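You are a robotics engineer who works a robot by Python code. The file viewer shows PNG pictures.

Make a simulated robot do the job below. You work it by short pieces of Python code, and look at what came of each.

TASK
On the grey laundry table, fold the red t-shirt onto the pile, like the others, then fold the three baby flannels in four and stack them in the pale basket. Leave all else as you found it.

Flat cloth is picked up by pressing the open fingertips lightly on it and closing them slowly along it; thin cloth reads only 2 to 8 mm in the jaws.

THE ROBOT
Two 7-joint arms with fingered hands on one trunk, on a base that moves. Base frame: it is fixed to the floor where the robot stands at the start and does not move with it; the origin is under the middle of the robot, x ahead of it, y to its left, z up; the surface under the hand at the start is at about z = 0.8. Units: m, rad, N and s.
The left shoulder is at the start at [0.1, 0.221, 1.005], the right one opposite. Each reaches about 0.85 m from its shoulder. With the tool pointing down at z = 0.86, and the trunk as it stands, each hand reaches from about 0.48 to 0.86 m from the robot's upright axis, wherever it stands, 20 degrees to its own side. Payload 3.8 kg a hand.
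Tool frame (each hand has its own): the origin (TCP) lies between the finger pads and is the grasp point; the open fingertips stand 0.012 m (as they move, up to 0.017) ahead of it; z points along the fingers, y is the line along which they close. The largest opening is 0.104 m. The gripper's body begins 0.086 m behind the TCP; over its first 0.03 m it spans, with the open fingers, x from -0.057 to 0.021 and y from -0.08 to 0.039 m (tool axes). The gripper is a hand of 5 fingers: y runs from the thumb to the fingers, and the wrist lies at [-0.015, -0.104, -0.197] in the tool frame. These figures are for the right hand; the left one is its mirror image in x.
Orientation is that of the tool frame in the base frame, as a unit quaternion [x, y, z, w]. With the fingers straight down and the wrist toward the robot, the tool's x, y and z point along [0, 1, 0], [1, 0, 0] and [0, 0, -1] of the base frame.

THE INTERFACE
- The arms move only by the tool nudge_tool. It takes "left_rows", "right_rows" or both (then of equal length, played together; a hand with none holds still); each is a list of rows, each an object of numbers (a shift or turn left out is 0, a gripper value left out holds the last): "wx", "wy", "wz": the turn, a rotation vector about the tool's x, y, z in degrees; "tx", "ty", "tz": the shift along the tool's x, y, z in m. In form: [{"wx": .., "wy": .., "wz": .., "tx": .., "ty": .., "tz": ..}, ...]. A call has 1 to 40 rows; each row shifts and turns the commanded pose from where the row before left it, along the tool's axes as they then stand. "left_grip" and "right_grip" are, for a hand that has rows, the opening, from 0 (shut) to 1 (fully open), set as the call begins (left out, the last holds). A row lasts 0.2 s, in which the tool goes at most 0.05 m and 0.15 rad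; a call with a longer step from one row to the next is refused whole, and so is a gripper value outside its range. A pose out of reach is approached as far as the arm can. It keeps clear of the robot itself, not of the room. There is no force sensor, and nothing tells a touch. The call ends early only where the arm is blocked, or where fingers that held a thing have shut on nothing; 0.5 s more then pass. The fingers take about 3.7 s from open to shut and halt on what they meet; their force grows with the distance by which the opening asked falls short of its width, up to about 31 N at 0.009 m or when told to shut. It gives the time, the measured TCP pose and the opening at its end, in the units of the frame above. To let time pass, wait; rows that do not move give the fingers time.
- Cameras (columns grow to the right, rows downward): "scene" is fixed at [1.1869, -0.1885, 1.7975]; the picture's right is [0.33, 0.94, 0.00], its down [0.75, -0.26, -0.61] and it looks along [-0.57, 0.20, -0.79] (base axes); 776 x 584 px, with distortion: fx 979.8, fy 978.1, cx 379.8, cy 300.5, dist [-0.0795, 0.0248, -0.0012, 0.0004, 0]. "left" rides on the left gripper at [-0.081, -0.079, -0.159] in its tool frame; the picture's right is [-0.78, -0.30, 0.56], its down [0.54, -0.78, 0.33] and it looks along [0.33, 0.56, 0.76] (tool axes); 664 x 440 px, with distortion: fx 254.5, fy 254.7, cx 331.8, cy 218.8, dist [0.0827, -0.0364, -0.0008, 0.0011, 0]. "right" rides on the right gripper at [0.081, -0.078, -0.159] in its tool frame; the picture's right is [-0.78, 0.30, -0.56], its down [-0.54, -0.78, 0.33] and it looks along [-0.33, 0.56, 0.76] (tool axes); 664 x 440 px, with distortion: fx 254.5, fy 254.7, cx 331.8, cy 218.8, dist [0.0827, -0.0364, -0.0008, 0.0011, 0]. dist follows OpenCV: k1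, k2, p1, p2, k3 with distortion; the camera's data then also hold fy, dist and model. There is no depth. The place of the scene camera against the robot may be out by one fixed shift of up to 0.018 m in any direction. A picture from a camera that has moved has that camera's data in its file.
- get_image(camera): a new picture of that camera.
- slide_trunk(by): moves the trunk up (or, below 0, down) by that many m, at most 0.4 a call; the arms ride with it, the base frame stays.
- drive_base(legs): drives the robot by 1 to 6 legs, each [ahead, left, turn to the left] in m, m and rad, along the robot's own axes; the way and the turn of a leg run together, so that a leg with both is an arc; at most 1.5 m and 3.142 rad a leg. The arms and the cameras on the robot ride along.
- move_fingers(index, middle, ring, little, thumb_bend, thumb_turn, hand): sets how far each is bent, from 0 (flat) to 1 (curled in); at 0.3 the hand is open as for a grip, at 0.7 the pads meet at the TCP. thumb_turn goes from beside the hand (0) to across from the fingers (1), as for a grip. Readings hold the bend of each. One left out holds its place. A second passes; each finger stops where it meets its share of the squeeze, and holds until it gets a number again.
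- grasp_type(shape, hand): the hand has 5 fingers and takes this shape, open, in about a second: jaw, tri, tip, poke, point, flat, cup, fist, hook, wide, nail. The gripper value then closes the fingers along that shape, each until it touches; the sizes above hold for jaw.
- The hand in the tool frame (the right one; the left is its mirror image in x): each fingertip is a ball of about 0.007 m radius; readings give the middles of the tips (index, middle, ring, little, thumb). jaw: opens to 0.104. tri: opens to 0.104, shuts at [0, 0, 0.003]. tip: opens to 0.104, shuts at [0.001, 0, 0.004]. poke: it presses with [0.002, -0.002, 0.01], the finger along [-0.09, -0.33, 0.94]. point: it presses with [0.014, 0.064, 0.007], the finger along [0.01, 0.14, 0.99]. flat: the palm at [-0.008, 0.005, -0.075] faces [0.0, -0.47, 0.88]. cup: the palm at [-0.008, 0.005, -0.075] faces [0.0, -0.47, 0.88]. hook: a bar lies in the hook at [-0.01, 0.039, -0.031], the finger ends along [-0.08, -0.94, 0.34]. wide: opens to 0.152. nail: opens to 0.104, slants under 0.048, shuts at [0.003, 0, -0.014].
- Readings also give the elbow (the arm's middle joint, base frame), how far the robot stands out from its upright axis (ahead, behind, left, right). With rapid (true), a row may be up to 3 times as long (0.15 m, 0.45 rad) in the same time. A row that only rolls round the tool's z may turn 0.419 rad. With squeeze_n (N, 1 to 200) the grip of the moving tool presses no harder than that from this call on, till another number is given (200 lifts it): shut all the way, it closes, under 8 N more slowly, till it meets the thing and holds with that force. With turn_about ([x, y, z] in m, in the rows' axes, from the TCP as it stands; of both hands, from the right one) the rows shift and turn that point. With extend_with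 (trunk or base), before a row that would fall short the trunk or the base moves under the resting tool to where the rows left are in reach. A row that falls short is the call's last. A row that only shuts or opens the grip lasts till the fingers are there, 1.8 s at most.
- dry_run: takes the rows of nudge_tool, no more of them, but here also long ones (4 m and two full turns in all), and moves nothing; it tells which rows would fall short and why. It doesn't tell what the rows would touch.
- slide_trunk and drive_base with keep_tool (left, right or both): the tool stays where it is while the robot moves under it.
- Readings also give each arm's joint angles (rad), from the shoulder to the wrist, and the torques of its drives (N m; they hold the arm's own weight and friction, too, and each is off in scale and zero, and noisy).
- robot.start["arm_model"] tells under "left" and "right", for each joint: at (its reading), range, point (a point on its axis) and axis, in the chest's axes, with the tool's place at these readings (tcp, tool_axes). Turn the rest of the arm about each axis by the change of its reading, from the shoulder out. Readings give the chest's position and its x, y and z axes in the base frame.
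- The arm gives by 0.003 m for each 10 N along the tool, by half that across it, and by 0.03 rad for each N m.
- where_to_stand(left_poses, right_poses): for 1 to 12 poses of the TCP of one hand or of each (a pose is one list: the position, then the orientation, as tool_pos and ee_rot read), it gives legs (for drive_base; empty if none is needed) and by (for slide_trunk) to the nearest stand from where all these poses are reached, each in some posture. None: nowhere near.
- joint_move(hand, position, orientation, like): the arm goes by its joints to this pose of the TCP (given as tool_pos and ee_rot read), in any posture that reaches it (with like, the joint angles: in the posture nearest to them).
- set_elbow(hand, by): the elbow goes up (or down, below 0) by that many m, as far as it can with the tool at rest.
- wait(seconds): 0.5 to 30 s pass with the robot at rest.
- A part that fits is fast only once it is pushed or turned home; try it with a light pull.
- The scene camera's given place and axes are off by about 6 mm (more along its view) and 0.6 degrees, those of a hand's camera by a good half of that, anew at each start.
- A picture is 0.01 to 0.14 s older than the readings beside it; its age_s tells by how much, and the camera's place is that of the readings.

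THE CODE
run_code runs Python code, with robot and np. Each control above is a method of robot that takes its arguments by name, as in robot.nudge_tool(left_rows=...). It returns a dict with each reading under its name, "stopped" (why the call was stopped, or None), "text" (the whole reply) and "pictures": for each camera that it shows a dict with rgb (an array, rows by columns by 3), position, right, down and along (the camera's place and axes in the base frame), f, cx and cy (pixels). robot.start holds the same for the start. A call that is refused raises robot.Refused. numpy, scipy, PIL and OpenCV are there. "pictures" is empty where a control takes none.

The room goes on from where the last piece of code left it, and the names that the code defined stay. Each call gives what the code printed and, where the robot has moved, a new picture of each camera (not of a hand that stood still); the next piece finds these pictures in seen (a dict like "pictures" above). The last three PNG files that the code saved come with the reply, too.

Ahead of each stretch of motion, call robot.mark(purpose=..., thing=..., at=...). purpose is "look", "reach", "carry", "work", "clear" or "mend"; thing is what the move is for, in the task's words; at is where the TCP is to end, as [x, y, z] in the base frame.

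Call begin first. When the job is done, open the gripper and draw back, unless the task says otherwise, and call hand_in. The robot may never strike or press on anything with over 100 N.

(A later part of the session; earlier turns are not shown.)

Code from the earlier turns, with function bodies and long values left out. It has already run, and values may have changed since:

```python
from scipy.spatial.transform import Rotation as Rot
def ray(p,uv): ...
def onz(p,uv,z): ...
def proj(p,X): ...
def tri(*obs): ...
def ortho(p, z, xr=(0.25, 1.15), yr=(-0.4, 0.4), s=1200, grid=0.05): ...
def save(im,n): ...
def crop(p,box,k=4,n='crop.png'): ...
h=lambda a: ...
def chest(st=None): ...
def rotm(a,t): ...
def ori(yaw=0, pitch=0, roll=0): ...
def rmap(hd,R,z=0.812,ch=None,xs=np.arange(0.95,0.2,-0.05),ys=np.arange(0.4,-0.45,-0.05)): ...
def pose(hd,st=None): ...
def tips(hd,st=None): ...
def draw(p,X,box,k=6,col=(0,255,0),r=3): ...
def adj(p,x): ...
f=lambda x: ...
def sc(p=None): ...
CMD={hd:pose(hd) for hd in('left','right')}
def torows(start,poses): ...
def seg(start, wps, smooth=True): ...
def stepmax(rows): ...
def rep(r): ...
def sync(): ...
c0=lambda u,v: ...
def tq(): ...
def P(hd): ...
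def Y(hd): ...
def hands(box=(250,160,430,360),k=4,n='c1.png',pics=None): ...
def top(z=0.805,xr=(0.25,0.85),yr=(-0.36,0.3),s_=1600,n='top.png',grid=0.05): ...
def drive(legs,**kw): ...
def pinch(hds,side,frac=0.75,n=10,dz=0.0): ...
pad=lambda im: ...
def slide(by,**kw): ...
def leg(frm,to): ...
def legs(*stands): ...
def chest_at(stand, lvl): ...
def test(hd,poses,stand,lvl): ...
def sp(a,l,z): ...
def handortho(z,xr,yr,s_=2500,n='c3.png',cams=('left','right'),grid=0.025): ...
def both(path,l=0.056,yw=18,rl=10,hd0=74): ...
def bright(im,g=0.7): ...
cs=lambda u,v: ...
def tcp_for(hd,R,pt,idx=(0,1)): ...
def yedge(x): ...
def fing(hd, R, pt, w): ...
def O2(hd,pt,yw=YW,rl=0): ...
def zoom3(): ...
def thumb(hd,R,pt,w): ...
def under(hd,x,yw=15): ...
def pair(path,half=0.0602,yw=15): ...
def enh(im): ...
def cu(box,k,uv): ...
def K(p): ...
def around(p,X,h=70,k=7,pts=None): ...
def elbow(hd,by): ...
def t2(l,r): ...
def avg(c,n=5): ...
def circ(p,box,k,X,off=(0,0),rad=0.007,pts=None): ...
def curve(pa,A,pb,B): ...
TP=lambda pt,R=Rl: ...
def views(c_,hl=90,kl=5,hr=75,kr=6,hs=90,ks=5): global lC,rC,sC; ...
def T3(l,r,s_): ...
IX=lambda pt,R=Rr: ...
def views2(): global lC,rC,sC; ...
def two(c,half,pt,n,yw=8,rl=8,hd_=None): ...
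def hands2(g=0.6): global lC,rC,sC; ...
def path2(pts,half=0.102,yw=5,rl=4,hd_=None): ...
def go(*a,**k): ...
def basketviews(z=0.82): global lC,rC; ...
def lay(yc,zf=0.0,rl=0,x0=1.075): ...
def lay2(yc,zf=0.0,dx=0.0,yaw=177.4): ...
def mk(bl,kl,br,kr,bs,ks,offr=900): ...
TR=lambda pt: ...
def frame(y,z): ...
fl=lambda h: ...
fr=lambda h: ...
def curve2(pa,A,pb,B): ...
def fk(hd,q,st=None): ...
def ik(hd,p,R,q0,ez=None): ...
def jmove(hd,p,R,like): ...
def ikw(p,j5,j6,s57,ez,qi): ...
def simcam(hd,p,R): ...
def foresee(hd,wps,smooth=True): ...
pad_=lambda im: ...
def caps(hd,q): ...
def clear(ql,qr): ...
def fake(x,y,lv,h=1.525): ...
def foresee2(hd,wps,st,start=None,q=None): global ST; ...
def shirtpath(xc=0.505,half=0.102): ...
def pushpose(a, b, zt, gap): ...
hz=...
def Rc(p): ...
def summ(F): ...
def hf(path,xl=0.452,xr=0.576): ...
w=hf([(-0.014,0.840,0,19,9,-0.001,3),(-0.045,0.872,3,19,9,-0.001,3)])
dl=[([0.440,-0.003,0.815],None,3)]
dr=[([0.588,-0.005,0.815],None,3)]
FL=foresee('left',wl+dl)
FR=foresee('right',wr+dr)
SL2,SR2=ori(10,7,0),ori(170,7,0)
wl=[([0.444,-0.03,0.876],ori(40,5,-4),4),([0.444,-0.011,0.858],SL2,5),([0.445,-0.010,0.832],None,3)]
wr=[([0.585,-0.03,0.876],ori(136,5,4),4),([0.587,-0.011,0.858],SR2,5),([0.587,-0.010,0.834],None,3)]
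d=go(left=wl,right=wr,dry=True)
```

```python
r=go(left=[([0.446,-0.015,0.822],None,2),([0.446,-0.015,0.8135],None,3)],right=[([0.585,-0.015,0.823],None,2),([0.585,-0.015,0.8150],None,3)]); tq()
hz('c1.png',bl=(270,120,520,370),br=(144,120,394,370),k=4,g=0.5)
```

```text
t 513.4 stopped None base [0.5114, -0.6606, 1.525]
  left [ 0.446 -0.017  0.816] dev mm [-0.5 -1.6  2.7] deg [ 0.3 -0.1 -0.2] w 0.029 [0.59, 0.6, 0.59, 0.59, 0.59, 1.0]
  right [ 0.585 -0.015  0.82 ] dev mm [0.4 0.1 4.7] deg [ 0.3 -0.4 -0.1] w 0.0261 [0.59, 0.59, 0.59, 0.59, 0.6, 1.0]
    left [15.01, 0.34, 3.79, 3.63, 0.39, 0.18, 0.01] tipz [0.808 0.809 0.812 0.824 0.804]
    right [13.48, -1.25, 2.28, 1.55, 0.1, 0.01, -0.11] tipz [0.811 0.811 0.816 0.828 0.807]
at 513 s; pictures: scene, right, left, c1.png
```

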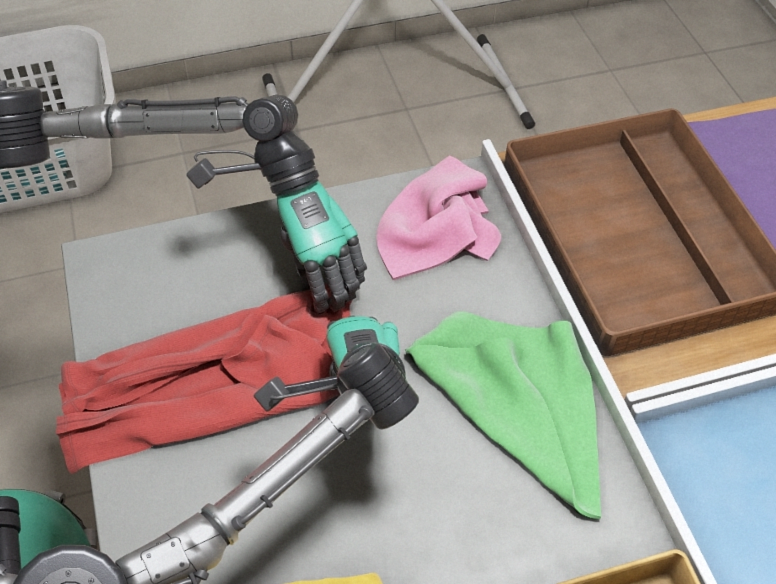

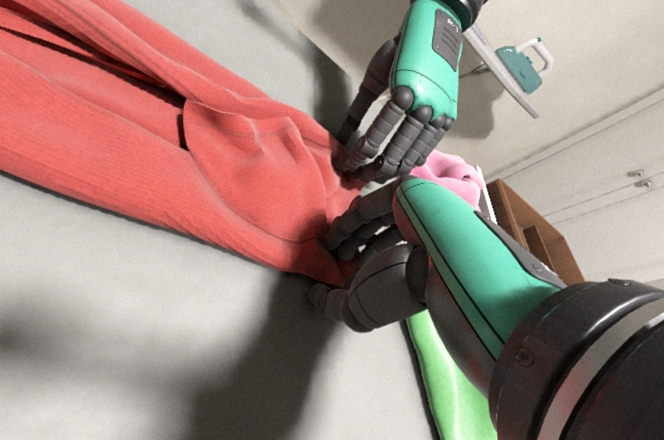

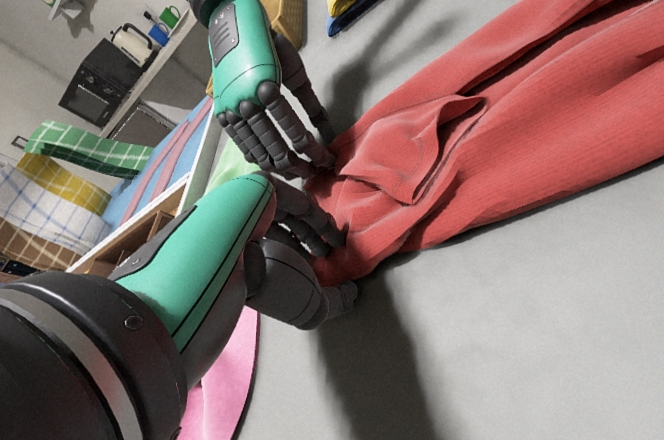

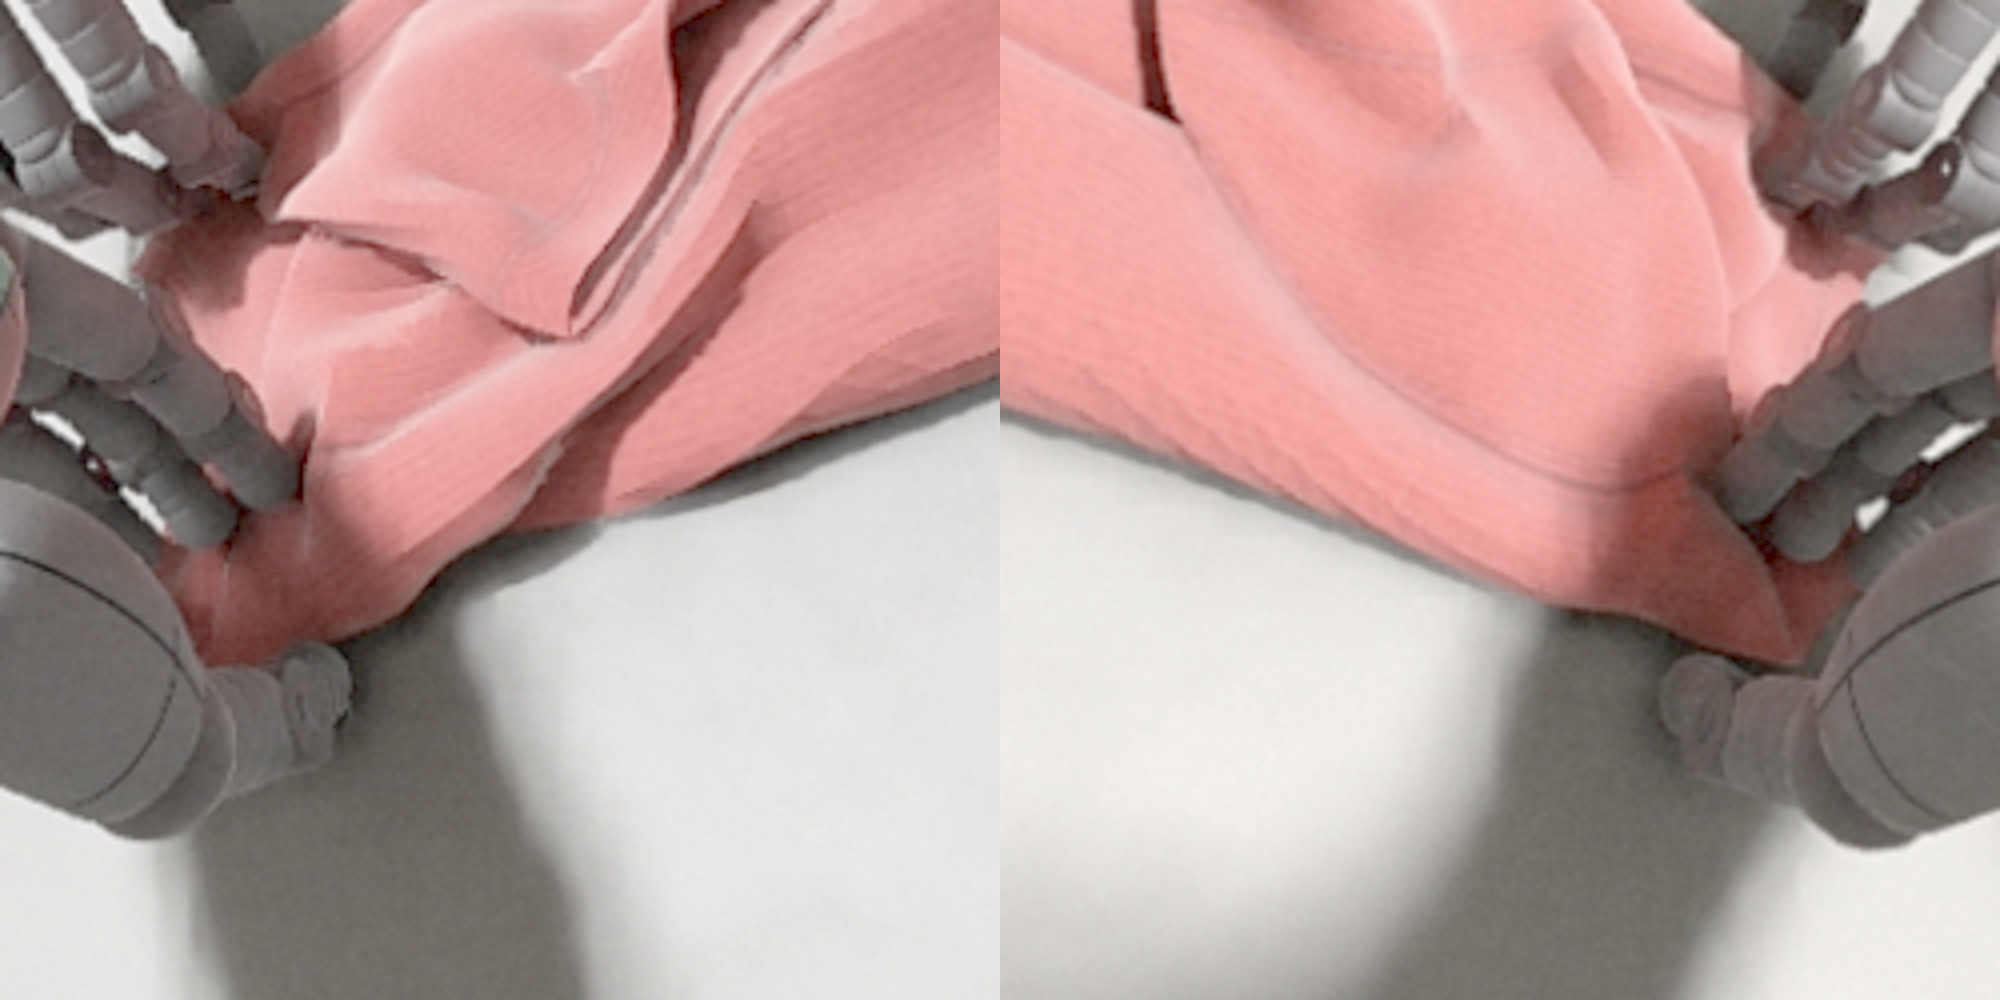

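```python
pl=P('left')+0.008*Y('left'); pl[2]=0.8140
pr=P('right')+0.008*Y('right'); pr[2]=0.8165
r=go(left=[(pl,None,5),(pl,None,3)],right=[(pr,None,5),(pr,None,3)],lg=0,rg=0,smooth=False); tq()
hz('c1.png',bl=(270,120,520,370),br=(144,120,394,370),k=4,g=0.5)
robot.mark(purpose='work',thing='red t-shirt, fold the collar end over to the hem',at=[0.578,-0.325,0.842])
r=go(left=[([0.454,-0.022,0.836],None,3),([0.454,-0.045,0.866],ori(12,8,2),3)],right=[([0.577,-0.022,0.838],None,3),([0.577,-0.045,0.868],ori(167,8,-2),3)])
hz('c2.png',bl=(270,80,570,380),br=(94,80,394,380),k=3,g=0.55)
```

```text
t 515.5 stopped None base [0.5114, -0.6606, 1.525]
  left [ 0.453 -0.016  0.816] dev mm [-0.7 -2.   1.6] deg [ 0.2 -0.1 -0.2] w 0.0 [0.68, 0.71, 0.72, 0.72, 0.7, 1.0]
  right [ 0.578 -0.013  0.819] dev mm [0.5 0.2 2.4] deg [ 0.3 -0.2 -0.1] w 0.0 [0.69, 0.7, 0.72, 0.72, 0.7, 1.0]
    left [15.59, 1.41, 4.85, 3.77, 0.34, 0.52, -0.07] tipz [0.803 0.805 0.809 0.821 0.804]
    right [15.04, -0.88, 3.88, 2.05, 0.38, 0.04, -0.12] tipz [0.808 0.808 0.811 0.824 0.807]
t 518.1 stopped None base [0.5114, -0.6606, 1.525]
  left [ 0.453 -0.046  0.866] dev mm [-1.3 -1.1  0.1] deg [ 0.2  0.2 -0.3] w 0.0 [0.68, 0.71, 0.72, 0.72, 0.7, 1.0]
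  right [ 0.578 -0.046  0.867] dev mm [ 0.7 -0.6 -1.4] deg [ 0.1 -0.2  0.2] w 0.0 [0.69, 0.69, 0.72, 0.72, 0.7, 1.0]
at 519 s; pictures: scene, right, left, c1.png, c2.png
```

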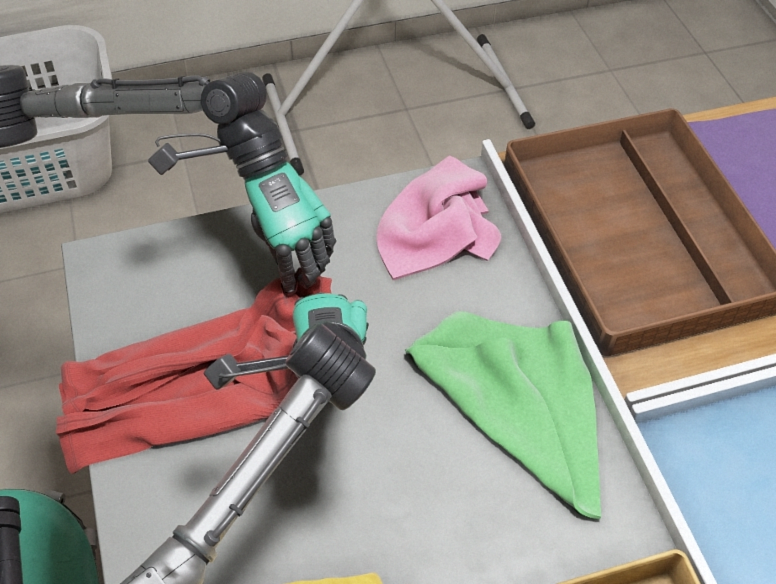

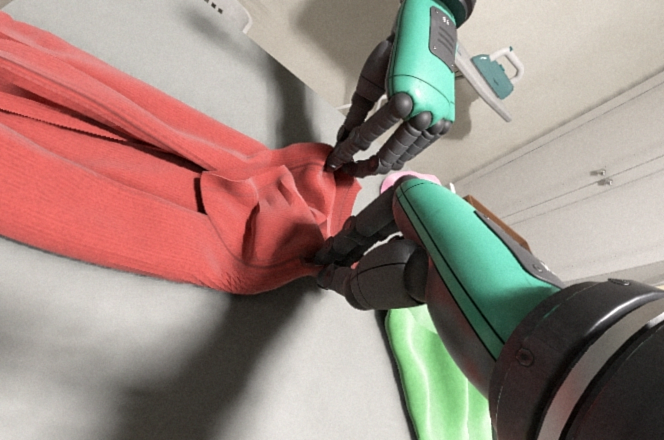

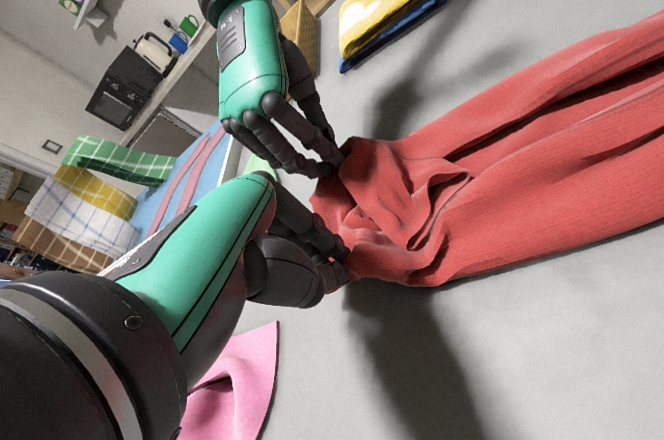

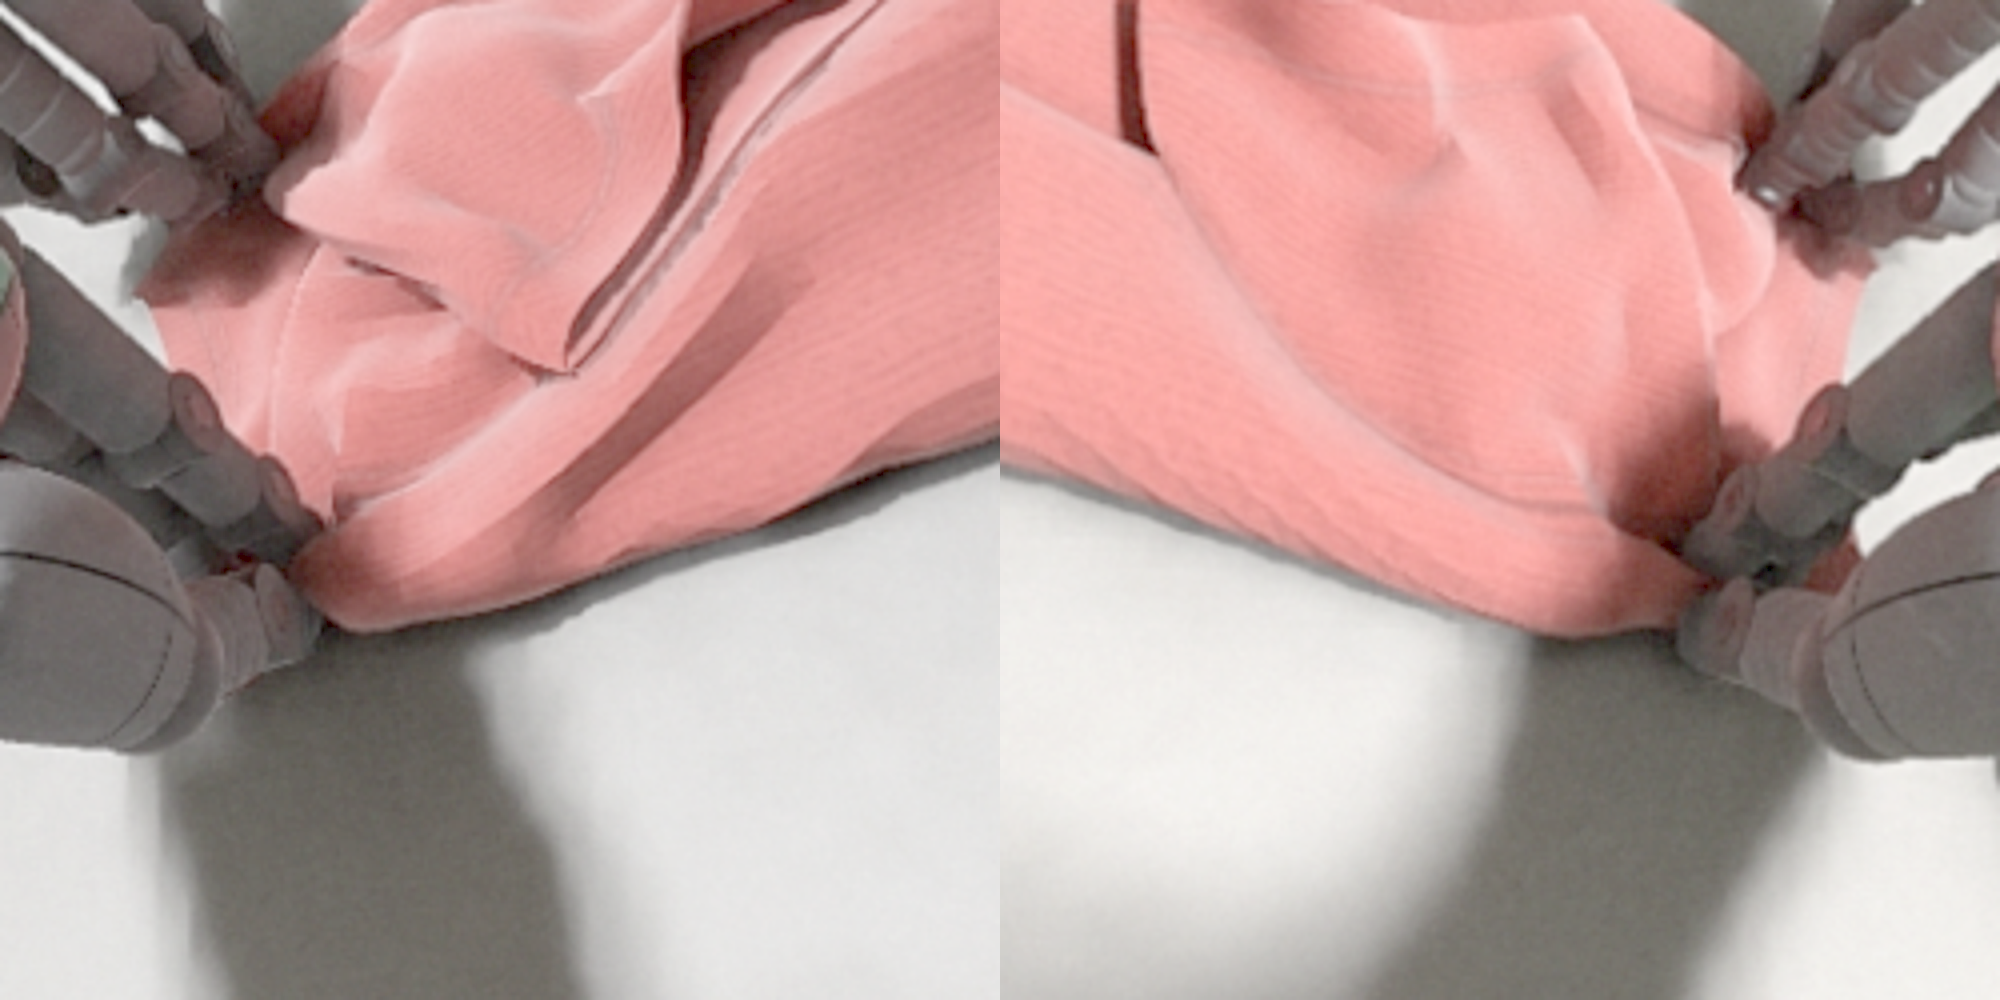

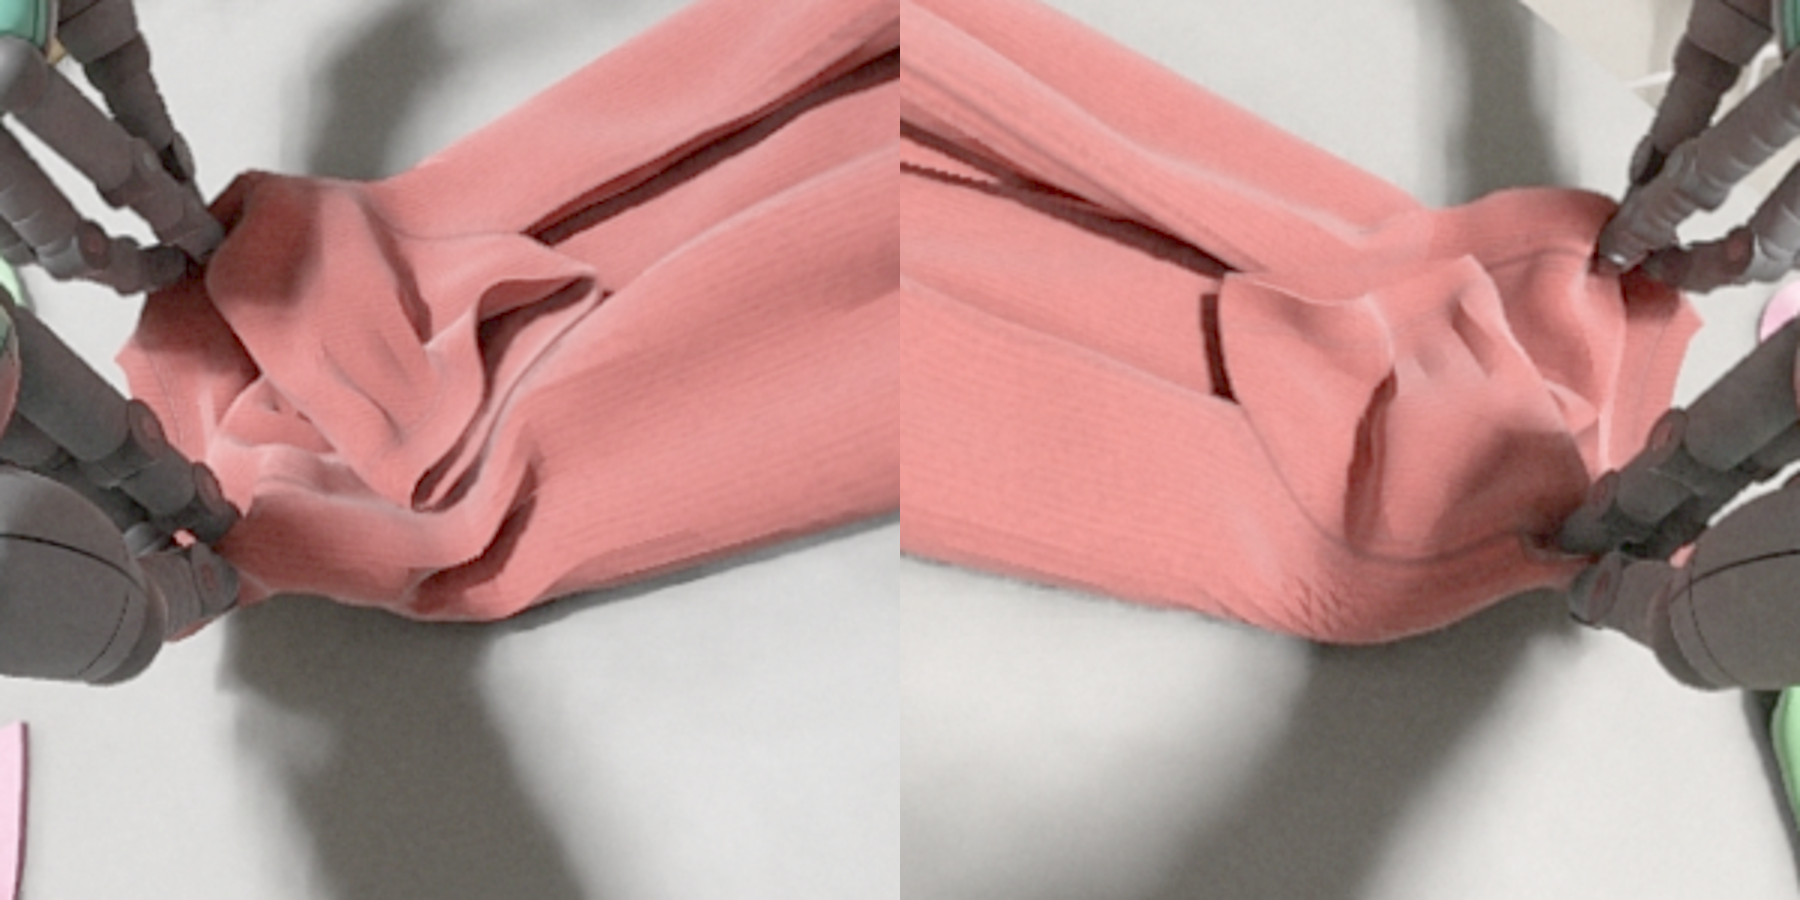

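```python
def Rx(a): return Rot.from_euler('x',a,degrees=True).as_matrix()
def Rz(a): return Rot.from_euler('z',a,degrees=True).as_matrix()
def hf2(path,xc=0.516,half=0.071):
    a=[];b=[]
    for y,z,th,yw,n in path:
        a.append(([xc-half,y+0.003,z],Rx(th)@Rz(yw)@ori(10,7,0),n)); b.append(([xc+half,y-0.003,z],Rx(th)@Rz(-yw)@ori(166,7,0),n))
    return dict(left=a,right=b)
for lv in (0.125,0.15):
  for th,yw in((45,0),(45,20),(60,10),(60,25)):
    w=hf2([(-0.205,0.95,20,5,10),(-0.27,0.925,0.65*th,0.6*yw,4),(-0.305,0.885,0.87*th,0.85*yw,3),(-0.322,0.845,th,yw,4)])
    F={hd:foresee2(hd,w[hd],fake(0.506,-0.78,lv),start=(P(hd)+[0,-0.12,0.06],CMD[hd][1])) for hd in w}
    print(lv,th,yw,'L',summ(F['left'][10:]),'| R',summ(F['right'][10:]))
```

```text
0.125 45 0 L ez 1.001 err 0.000 q4max 2.27 q6 -0.92..-0.44 q1 0.46..1.08 | R ez 1.015 err 0.000 q4max 2.24 q6 -0.75..-0.35 q1 0.67..1.32
0.125 45 20 L ez 0.947 err 0.000 q4max 2.31 q6 -0.89..-0.40 q1 0.08..1.06 | R ez 0.960 err 0.000 q4max 2.28 q6 -0.73..-0.37 q1 0.25..1.30
0.125 60 10 L ez 0.934 err 0.000 q4max 2.30 q6 -0.87..-0.20 q1 -0.05..1.05 | R ez 0.935 err 0.000 q4max 2.27 q6 -0.70..-0.14 q1 0.04..1.30
0.125 60 25 L ez 0.900 err 0.000 q4max 2.31 q6 -0.85..-0.06 q1 -0.23..1.03 | R ez 0.896 err 0.000 q4max 2.28 q6 -0.68..-0.01 q1 -0.17..1.28
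0.15 45 0 L ez 1.013 err 0.000 q4max 2.19 q6 -0.87..-0.39 q1 0.39..1.01 | R ez 1.025 err 0.000 q4max 2.15 q6 -0.71..-0.30 q1 0.57..1.25
0.15 45 20 L ez 0.959 err 0.000 q4max 2.23 q6 -0.84..-0.33 q1 0.02..1.00 | R ez 0.966 err 0.000 q4max 2.19 q6 -0.68..-0.29 q1 0.14..1.23
0.15 60 10 L ez 0.950 err 0.000 q4max 2.21 q6 -0.82..-0.13 q1 -0.07..0.99 | R ez 0.950 err 0.000 q4max 2.18 q6 -0.65..-0.06 q1 0.01..1.23
0.15 60 25 L ez 0.920 err 0.000 q4max 2.22 q6 -0.80..0.01 q1 -0.23..0.97 | R ez 0.917 err 0.000 q4max 2.19 q6 -0.63..0.06 q1 -0.18..1.21
at 519 s; pictures: none, as the robot has not moved
```

```python
w=hf2([(-0.070,0.885,6,3,3),(-0.100,0.892,12,4,3)])
d=go(**w,dry=True)
if 'every row is in reach' in d['text']:
    r=go(**w)
    r=slide(0.065)
    hz('c2.png',bl=(270,60,610,400),br=(54,60,394,400),k=3,g=0.55)
    s=top(0.806,(0.35,0.75),(-0.38,0.15),2000)
```

```text
{'left_rows': array([0.011, 0.035]), 'right_rows': array([0.012, 0.035])}
every row is in reach
left fingertips at the last pose, as now bent (base frame): [[0.45, -0.103, 0.886], [0.445, -0.085, 0.89], [0.438, -0.072, 0.897], [0.435, -0.06, 0.912], [0.438, -0.098, 0.888]]
right fingertips at the last pose, as now bent (base frame): [[0.581, -0.107, 0.885], [0.584, -0.09, 0.888], [0.595, -0.077, 0.895], [0.6, -0.066, 0.911], [0.595, -0.103, 0.885]]
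t 520.3 stopped None base [0.5114, -0.6606, 1.525]
  left [ 0.444 -0.098  0.891] dev mm [-1.1 -0.7 -0.9] deg [-0.3 -0.  -0.1] w 0.0 [0.68, 0.71, 0.72, 0.72, 0.7, 1.0]
  right [ 0.587 -0.103  0.89 ] dev mm [-0.2 -0.2 -1.9] deg [-0.2 -0.1  0.1] w 0.0 [0.69, 0.69, 0.72, 0.72, 0.7, 1.0]
t 521.8 stopped None base [0.5114, -0.6607, 1.525]
  left [ 0.444 -0.098  0.955] dev mm [0. 0. 0.] deg [0. 0. 0.] w 0.0 [0.68, 0.71, 0.72, 0.72, 0.7, 1.0]
  right [ 0.587 -0.103  0.954] dev mm [0. 0. 0.] deg [0. 0. 0.] w 0.0 [0.69, 0.69, 0.72, 0.72, 0.7, 1.0]
 chest [0.5157, -0.6511, 1.1562] [[0.0455, 0.9895, -0.137], [-0.9989, 0.0459, -0.0001], [0.0062, 0.1369, 0.9906]] [-0.229, 0.228] [0.61, 0.35, 0.47, 0.45]
at 523 s; pictures: scene, right, left, top.png
```

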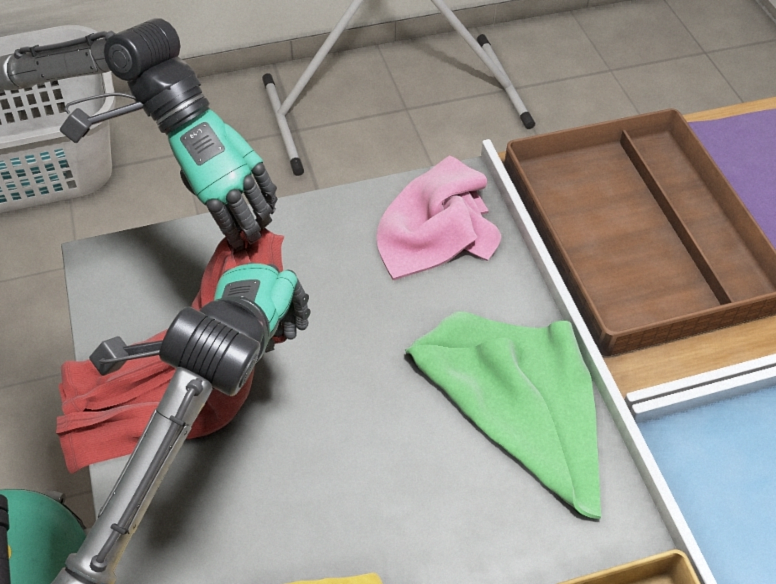

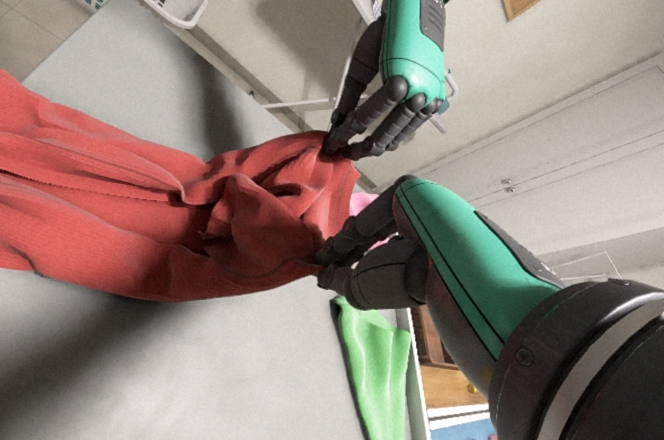

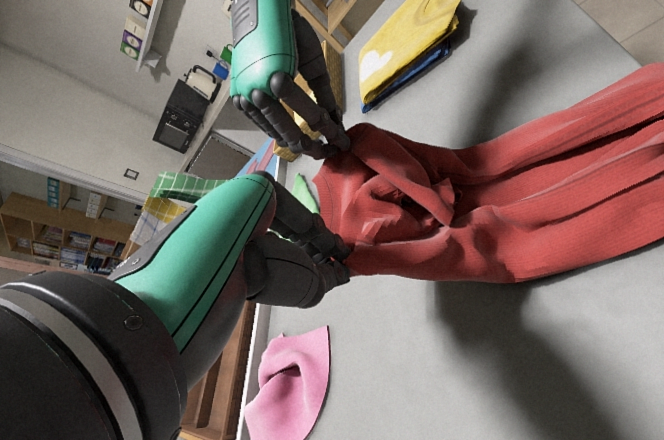

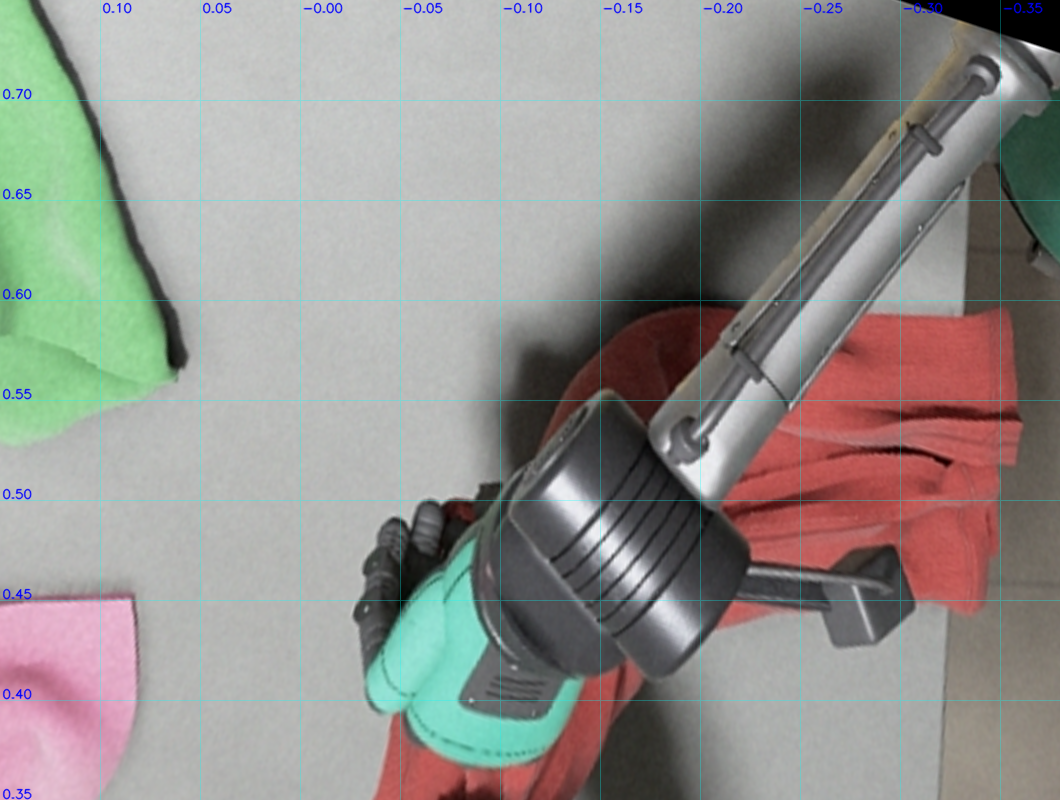

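```python
r=drive(legs((0.506,-0.778,1.525)))
hz('c2.png',bl=(270,60,610,400),br=(54,60,394,400),k=3,g=0.55)
s=top(0.806,(0.35,0.75),(-0.38,0.15),2000); save(bright(crop(s,(0,200,300,500),4,None),0.7),'c1.png')
```

```text
t 524.4 stopped None base [0.5122, -0.7833, 1.524]
  left [ 0.439 -0.217  0.956] dev mm [0. 0. 0.] deg [0. 0. 0.] w 0.0 [0.68, 0.71, 0.72, 0.72, 0.7, 1.0]
  right [ 0.582 -0.222  0.955] dev mm [0. 0. 0.] deg [0. 0. 0.] w 0.0 [0.69, 0.69, 0.72, 0.72, 0.7, 1.0]
at 525 s; pictures: scene, right, left, top.png, c1.png
```

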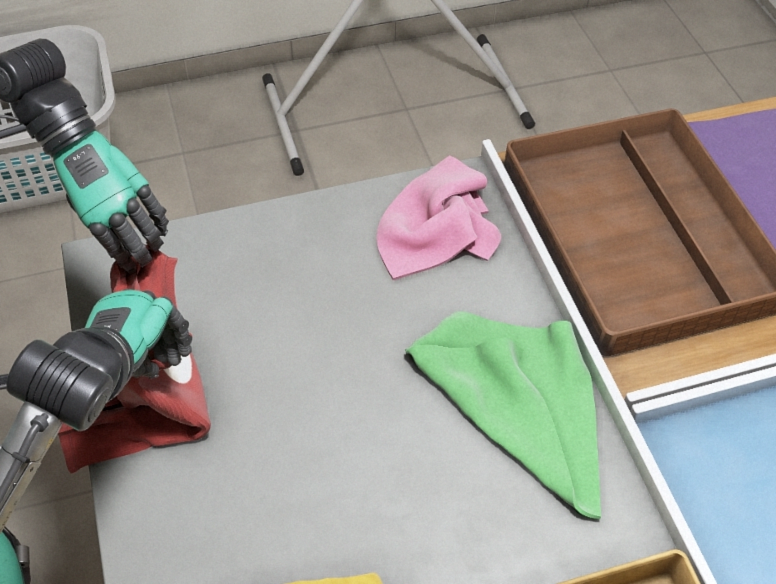

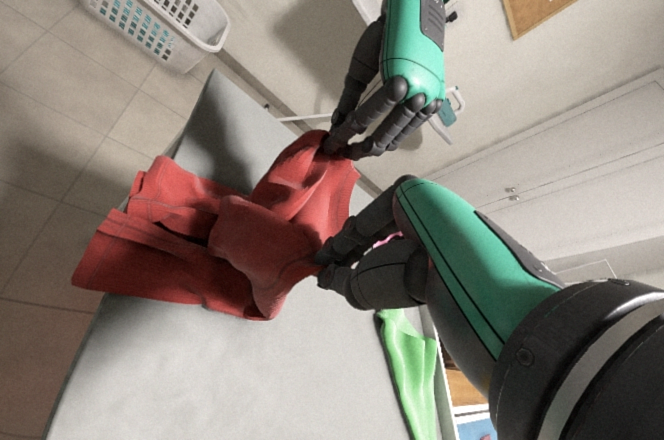

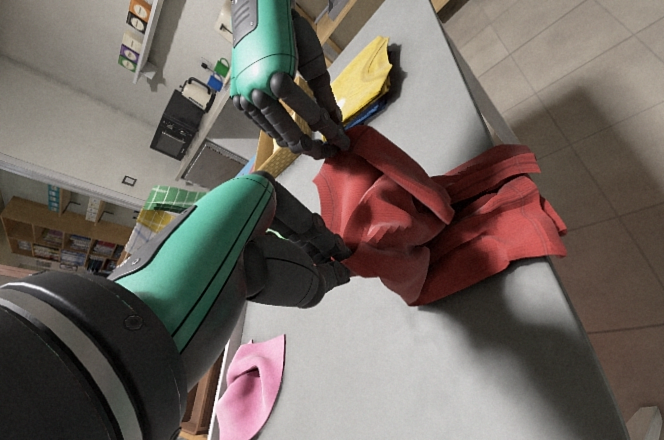

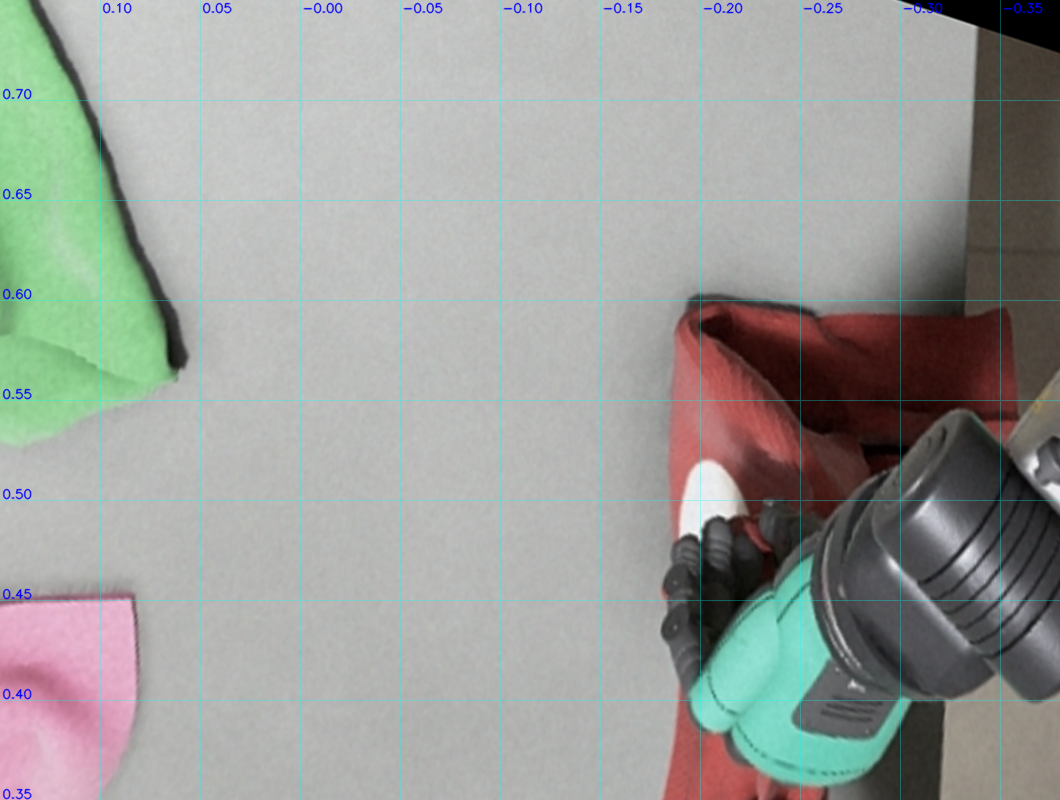

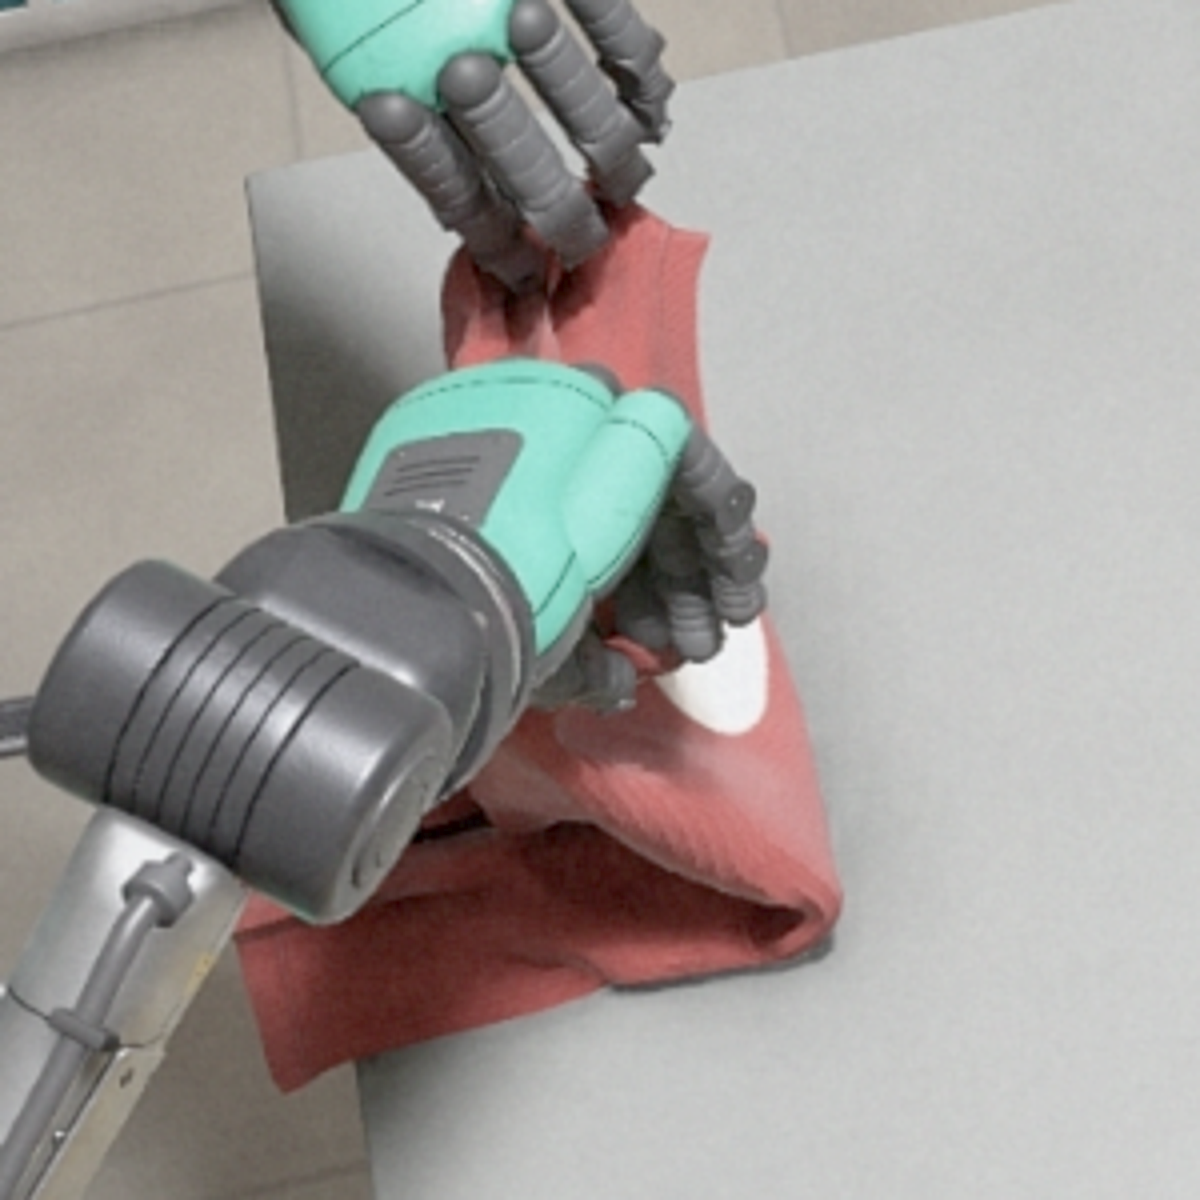

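```python
w=hf2([(-0.262,0.932,30,6,4),(-0.302,0.892,45,8,3),(-0.326,0.852,55,10,4)],xc=0.518,half=0.074)
F={hd:foresee(hd,w[hd]) for hd in w}; print(summ(F['left']),'|',summ(F['right']),min(clear(a[4:],b[4:]) for a,b in zip(F['left'],F['right'])))
for hd,sg in(('left',-1),('right',1)):
    p,R,_=w[hd][-1]; print(hd,'cam',p+R@[0.081*sg,-0.078,-0.159],'thumb base',p+R@[0,-0.06,-0.09])
d=go(**w,dry=True)
if 'every row is in reach' in d['text']:
    r=go(**w)
    hz('c2.png',bl=(270,60,610,400),br=(54,60,394,400),k=3,g=0.55)
    s=top(0.812,(0.35,0.75),(-0.4,-0.05),2400); save(bright(crop(s,(0,250,260,500),4,None),0.7),'c1.png')
```

```text
ez 0.935 err 0.000 q4max 2.29 q6 -1.16..-0.30 q1 -0.07..0.91 | ez 0.937 err 0.000 q4max 2.26 q6 -1.07..-0.24 q1 0.04..1.02 0.05150259008279285
left cam [ 0.381 -0.507  0.848] thumb base [ 0.378 -0.404  0.879]
right cam [ 0.647 -0.516  0.844] thumb base [ 0.656 -0.413  0.876]
{'left_rows': array([0.021, 0.088]), 'right_rows': array([0.021, 0.088])}
every row is in reach
left fingertips at the last pose, as now bent (base frame): [[0.451, -0.323, 0.846], [0.445, -0.314, 0.859], [0.434, -0.308, 0.874], [0.43, -0.31, 0.893], [0.438, -0.321, 0.849]]
right fingertips at the last pose, as now bent (base frame): [[0.585, -0.328, 0.847], [0.59, -0.318, 0.86], [0.603, -0.314, 0.873], [0.609, -0.317, 0.892], [0.6, -0.326, 0.849]]
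t 527.3 stopped None base [0.5122, -0.7831, 1.524]
  left [ 0.444 -0.324  0.852] dev mm [-0.4 -1.1  0.3] deg [ 0.1 -0.1  0. ] w 0.0 [0.68, 0.71, 0.72, 0.72, 0.7, 1.0]
  right [ 0.592 -0.33   0.852] dev mm [ 0.4 -0.8  0.4] deg [-0.1  0.   0.2] w 0.0 [0.69, 0.69, 0.72, 0.72, 0.7, 1.0]
at 527 s; pictures: scene, right, left, top.png, c1.png
```

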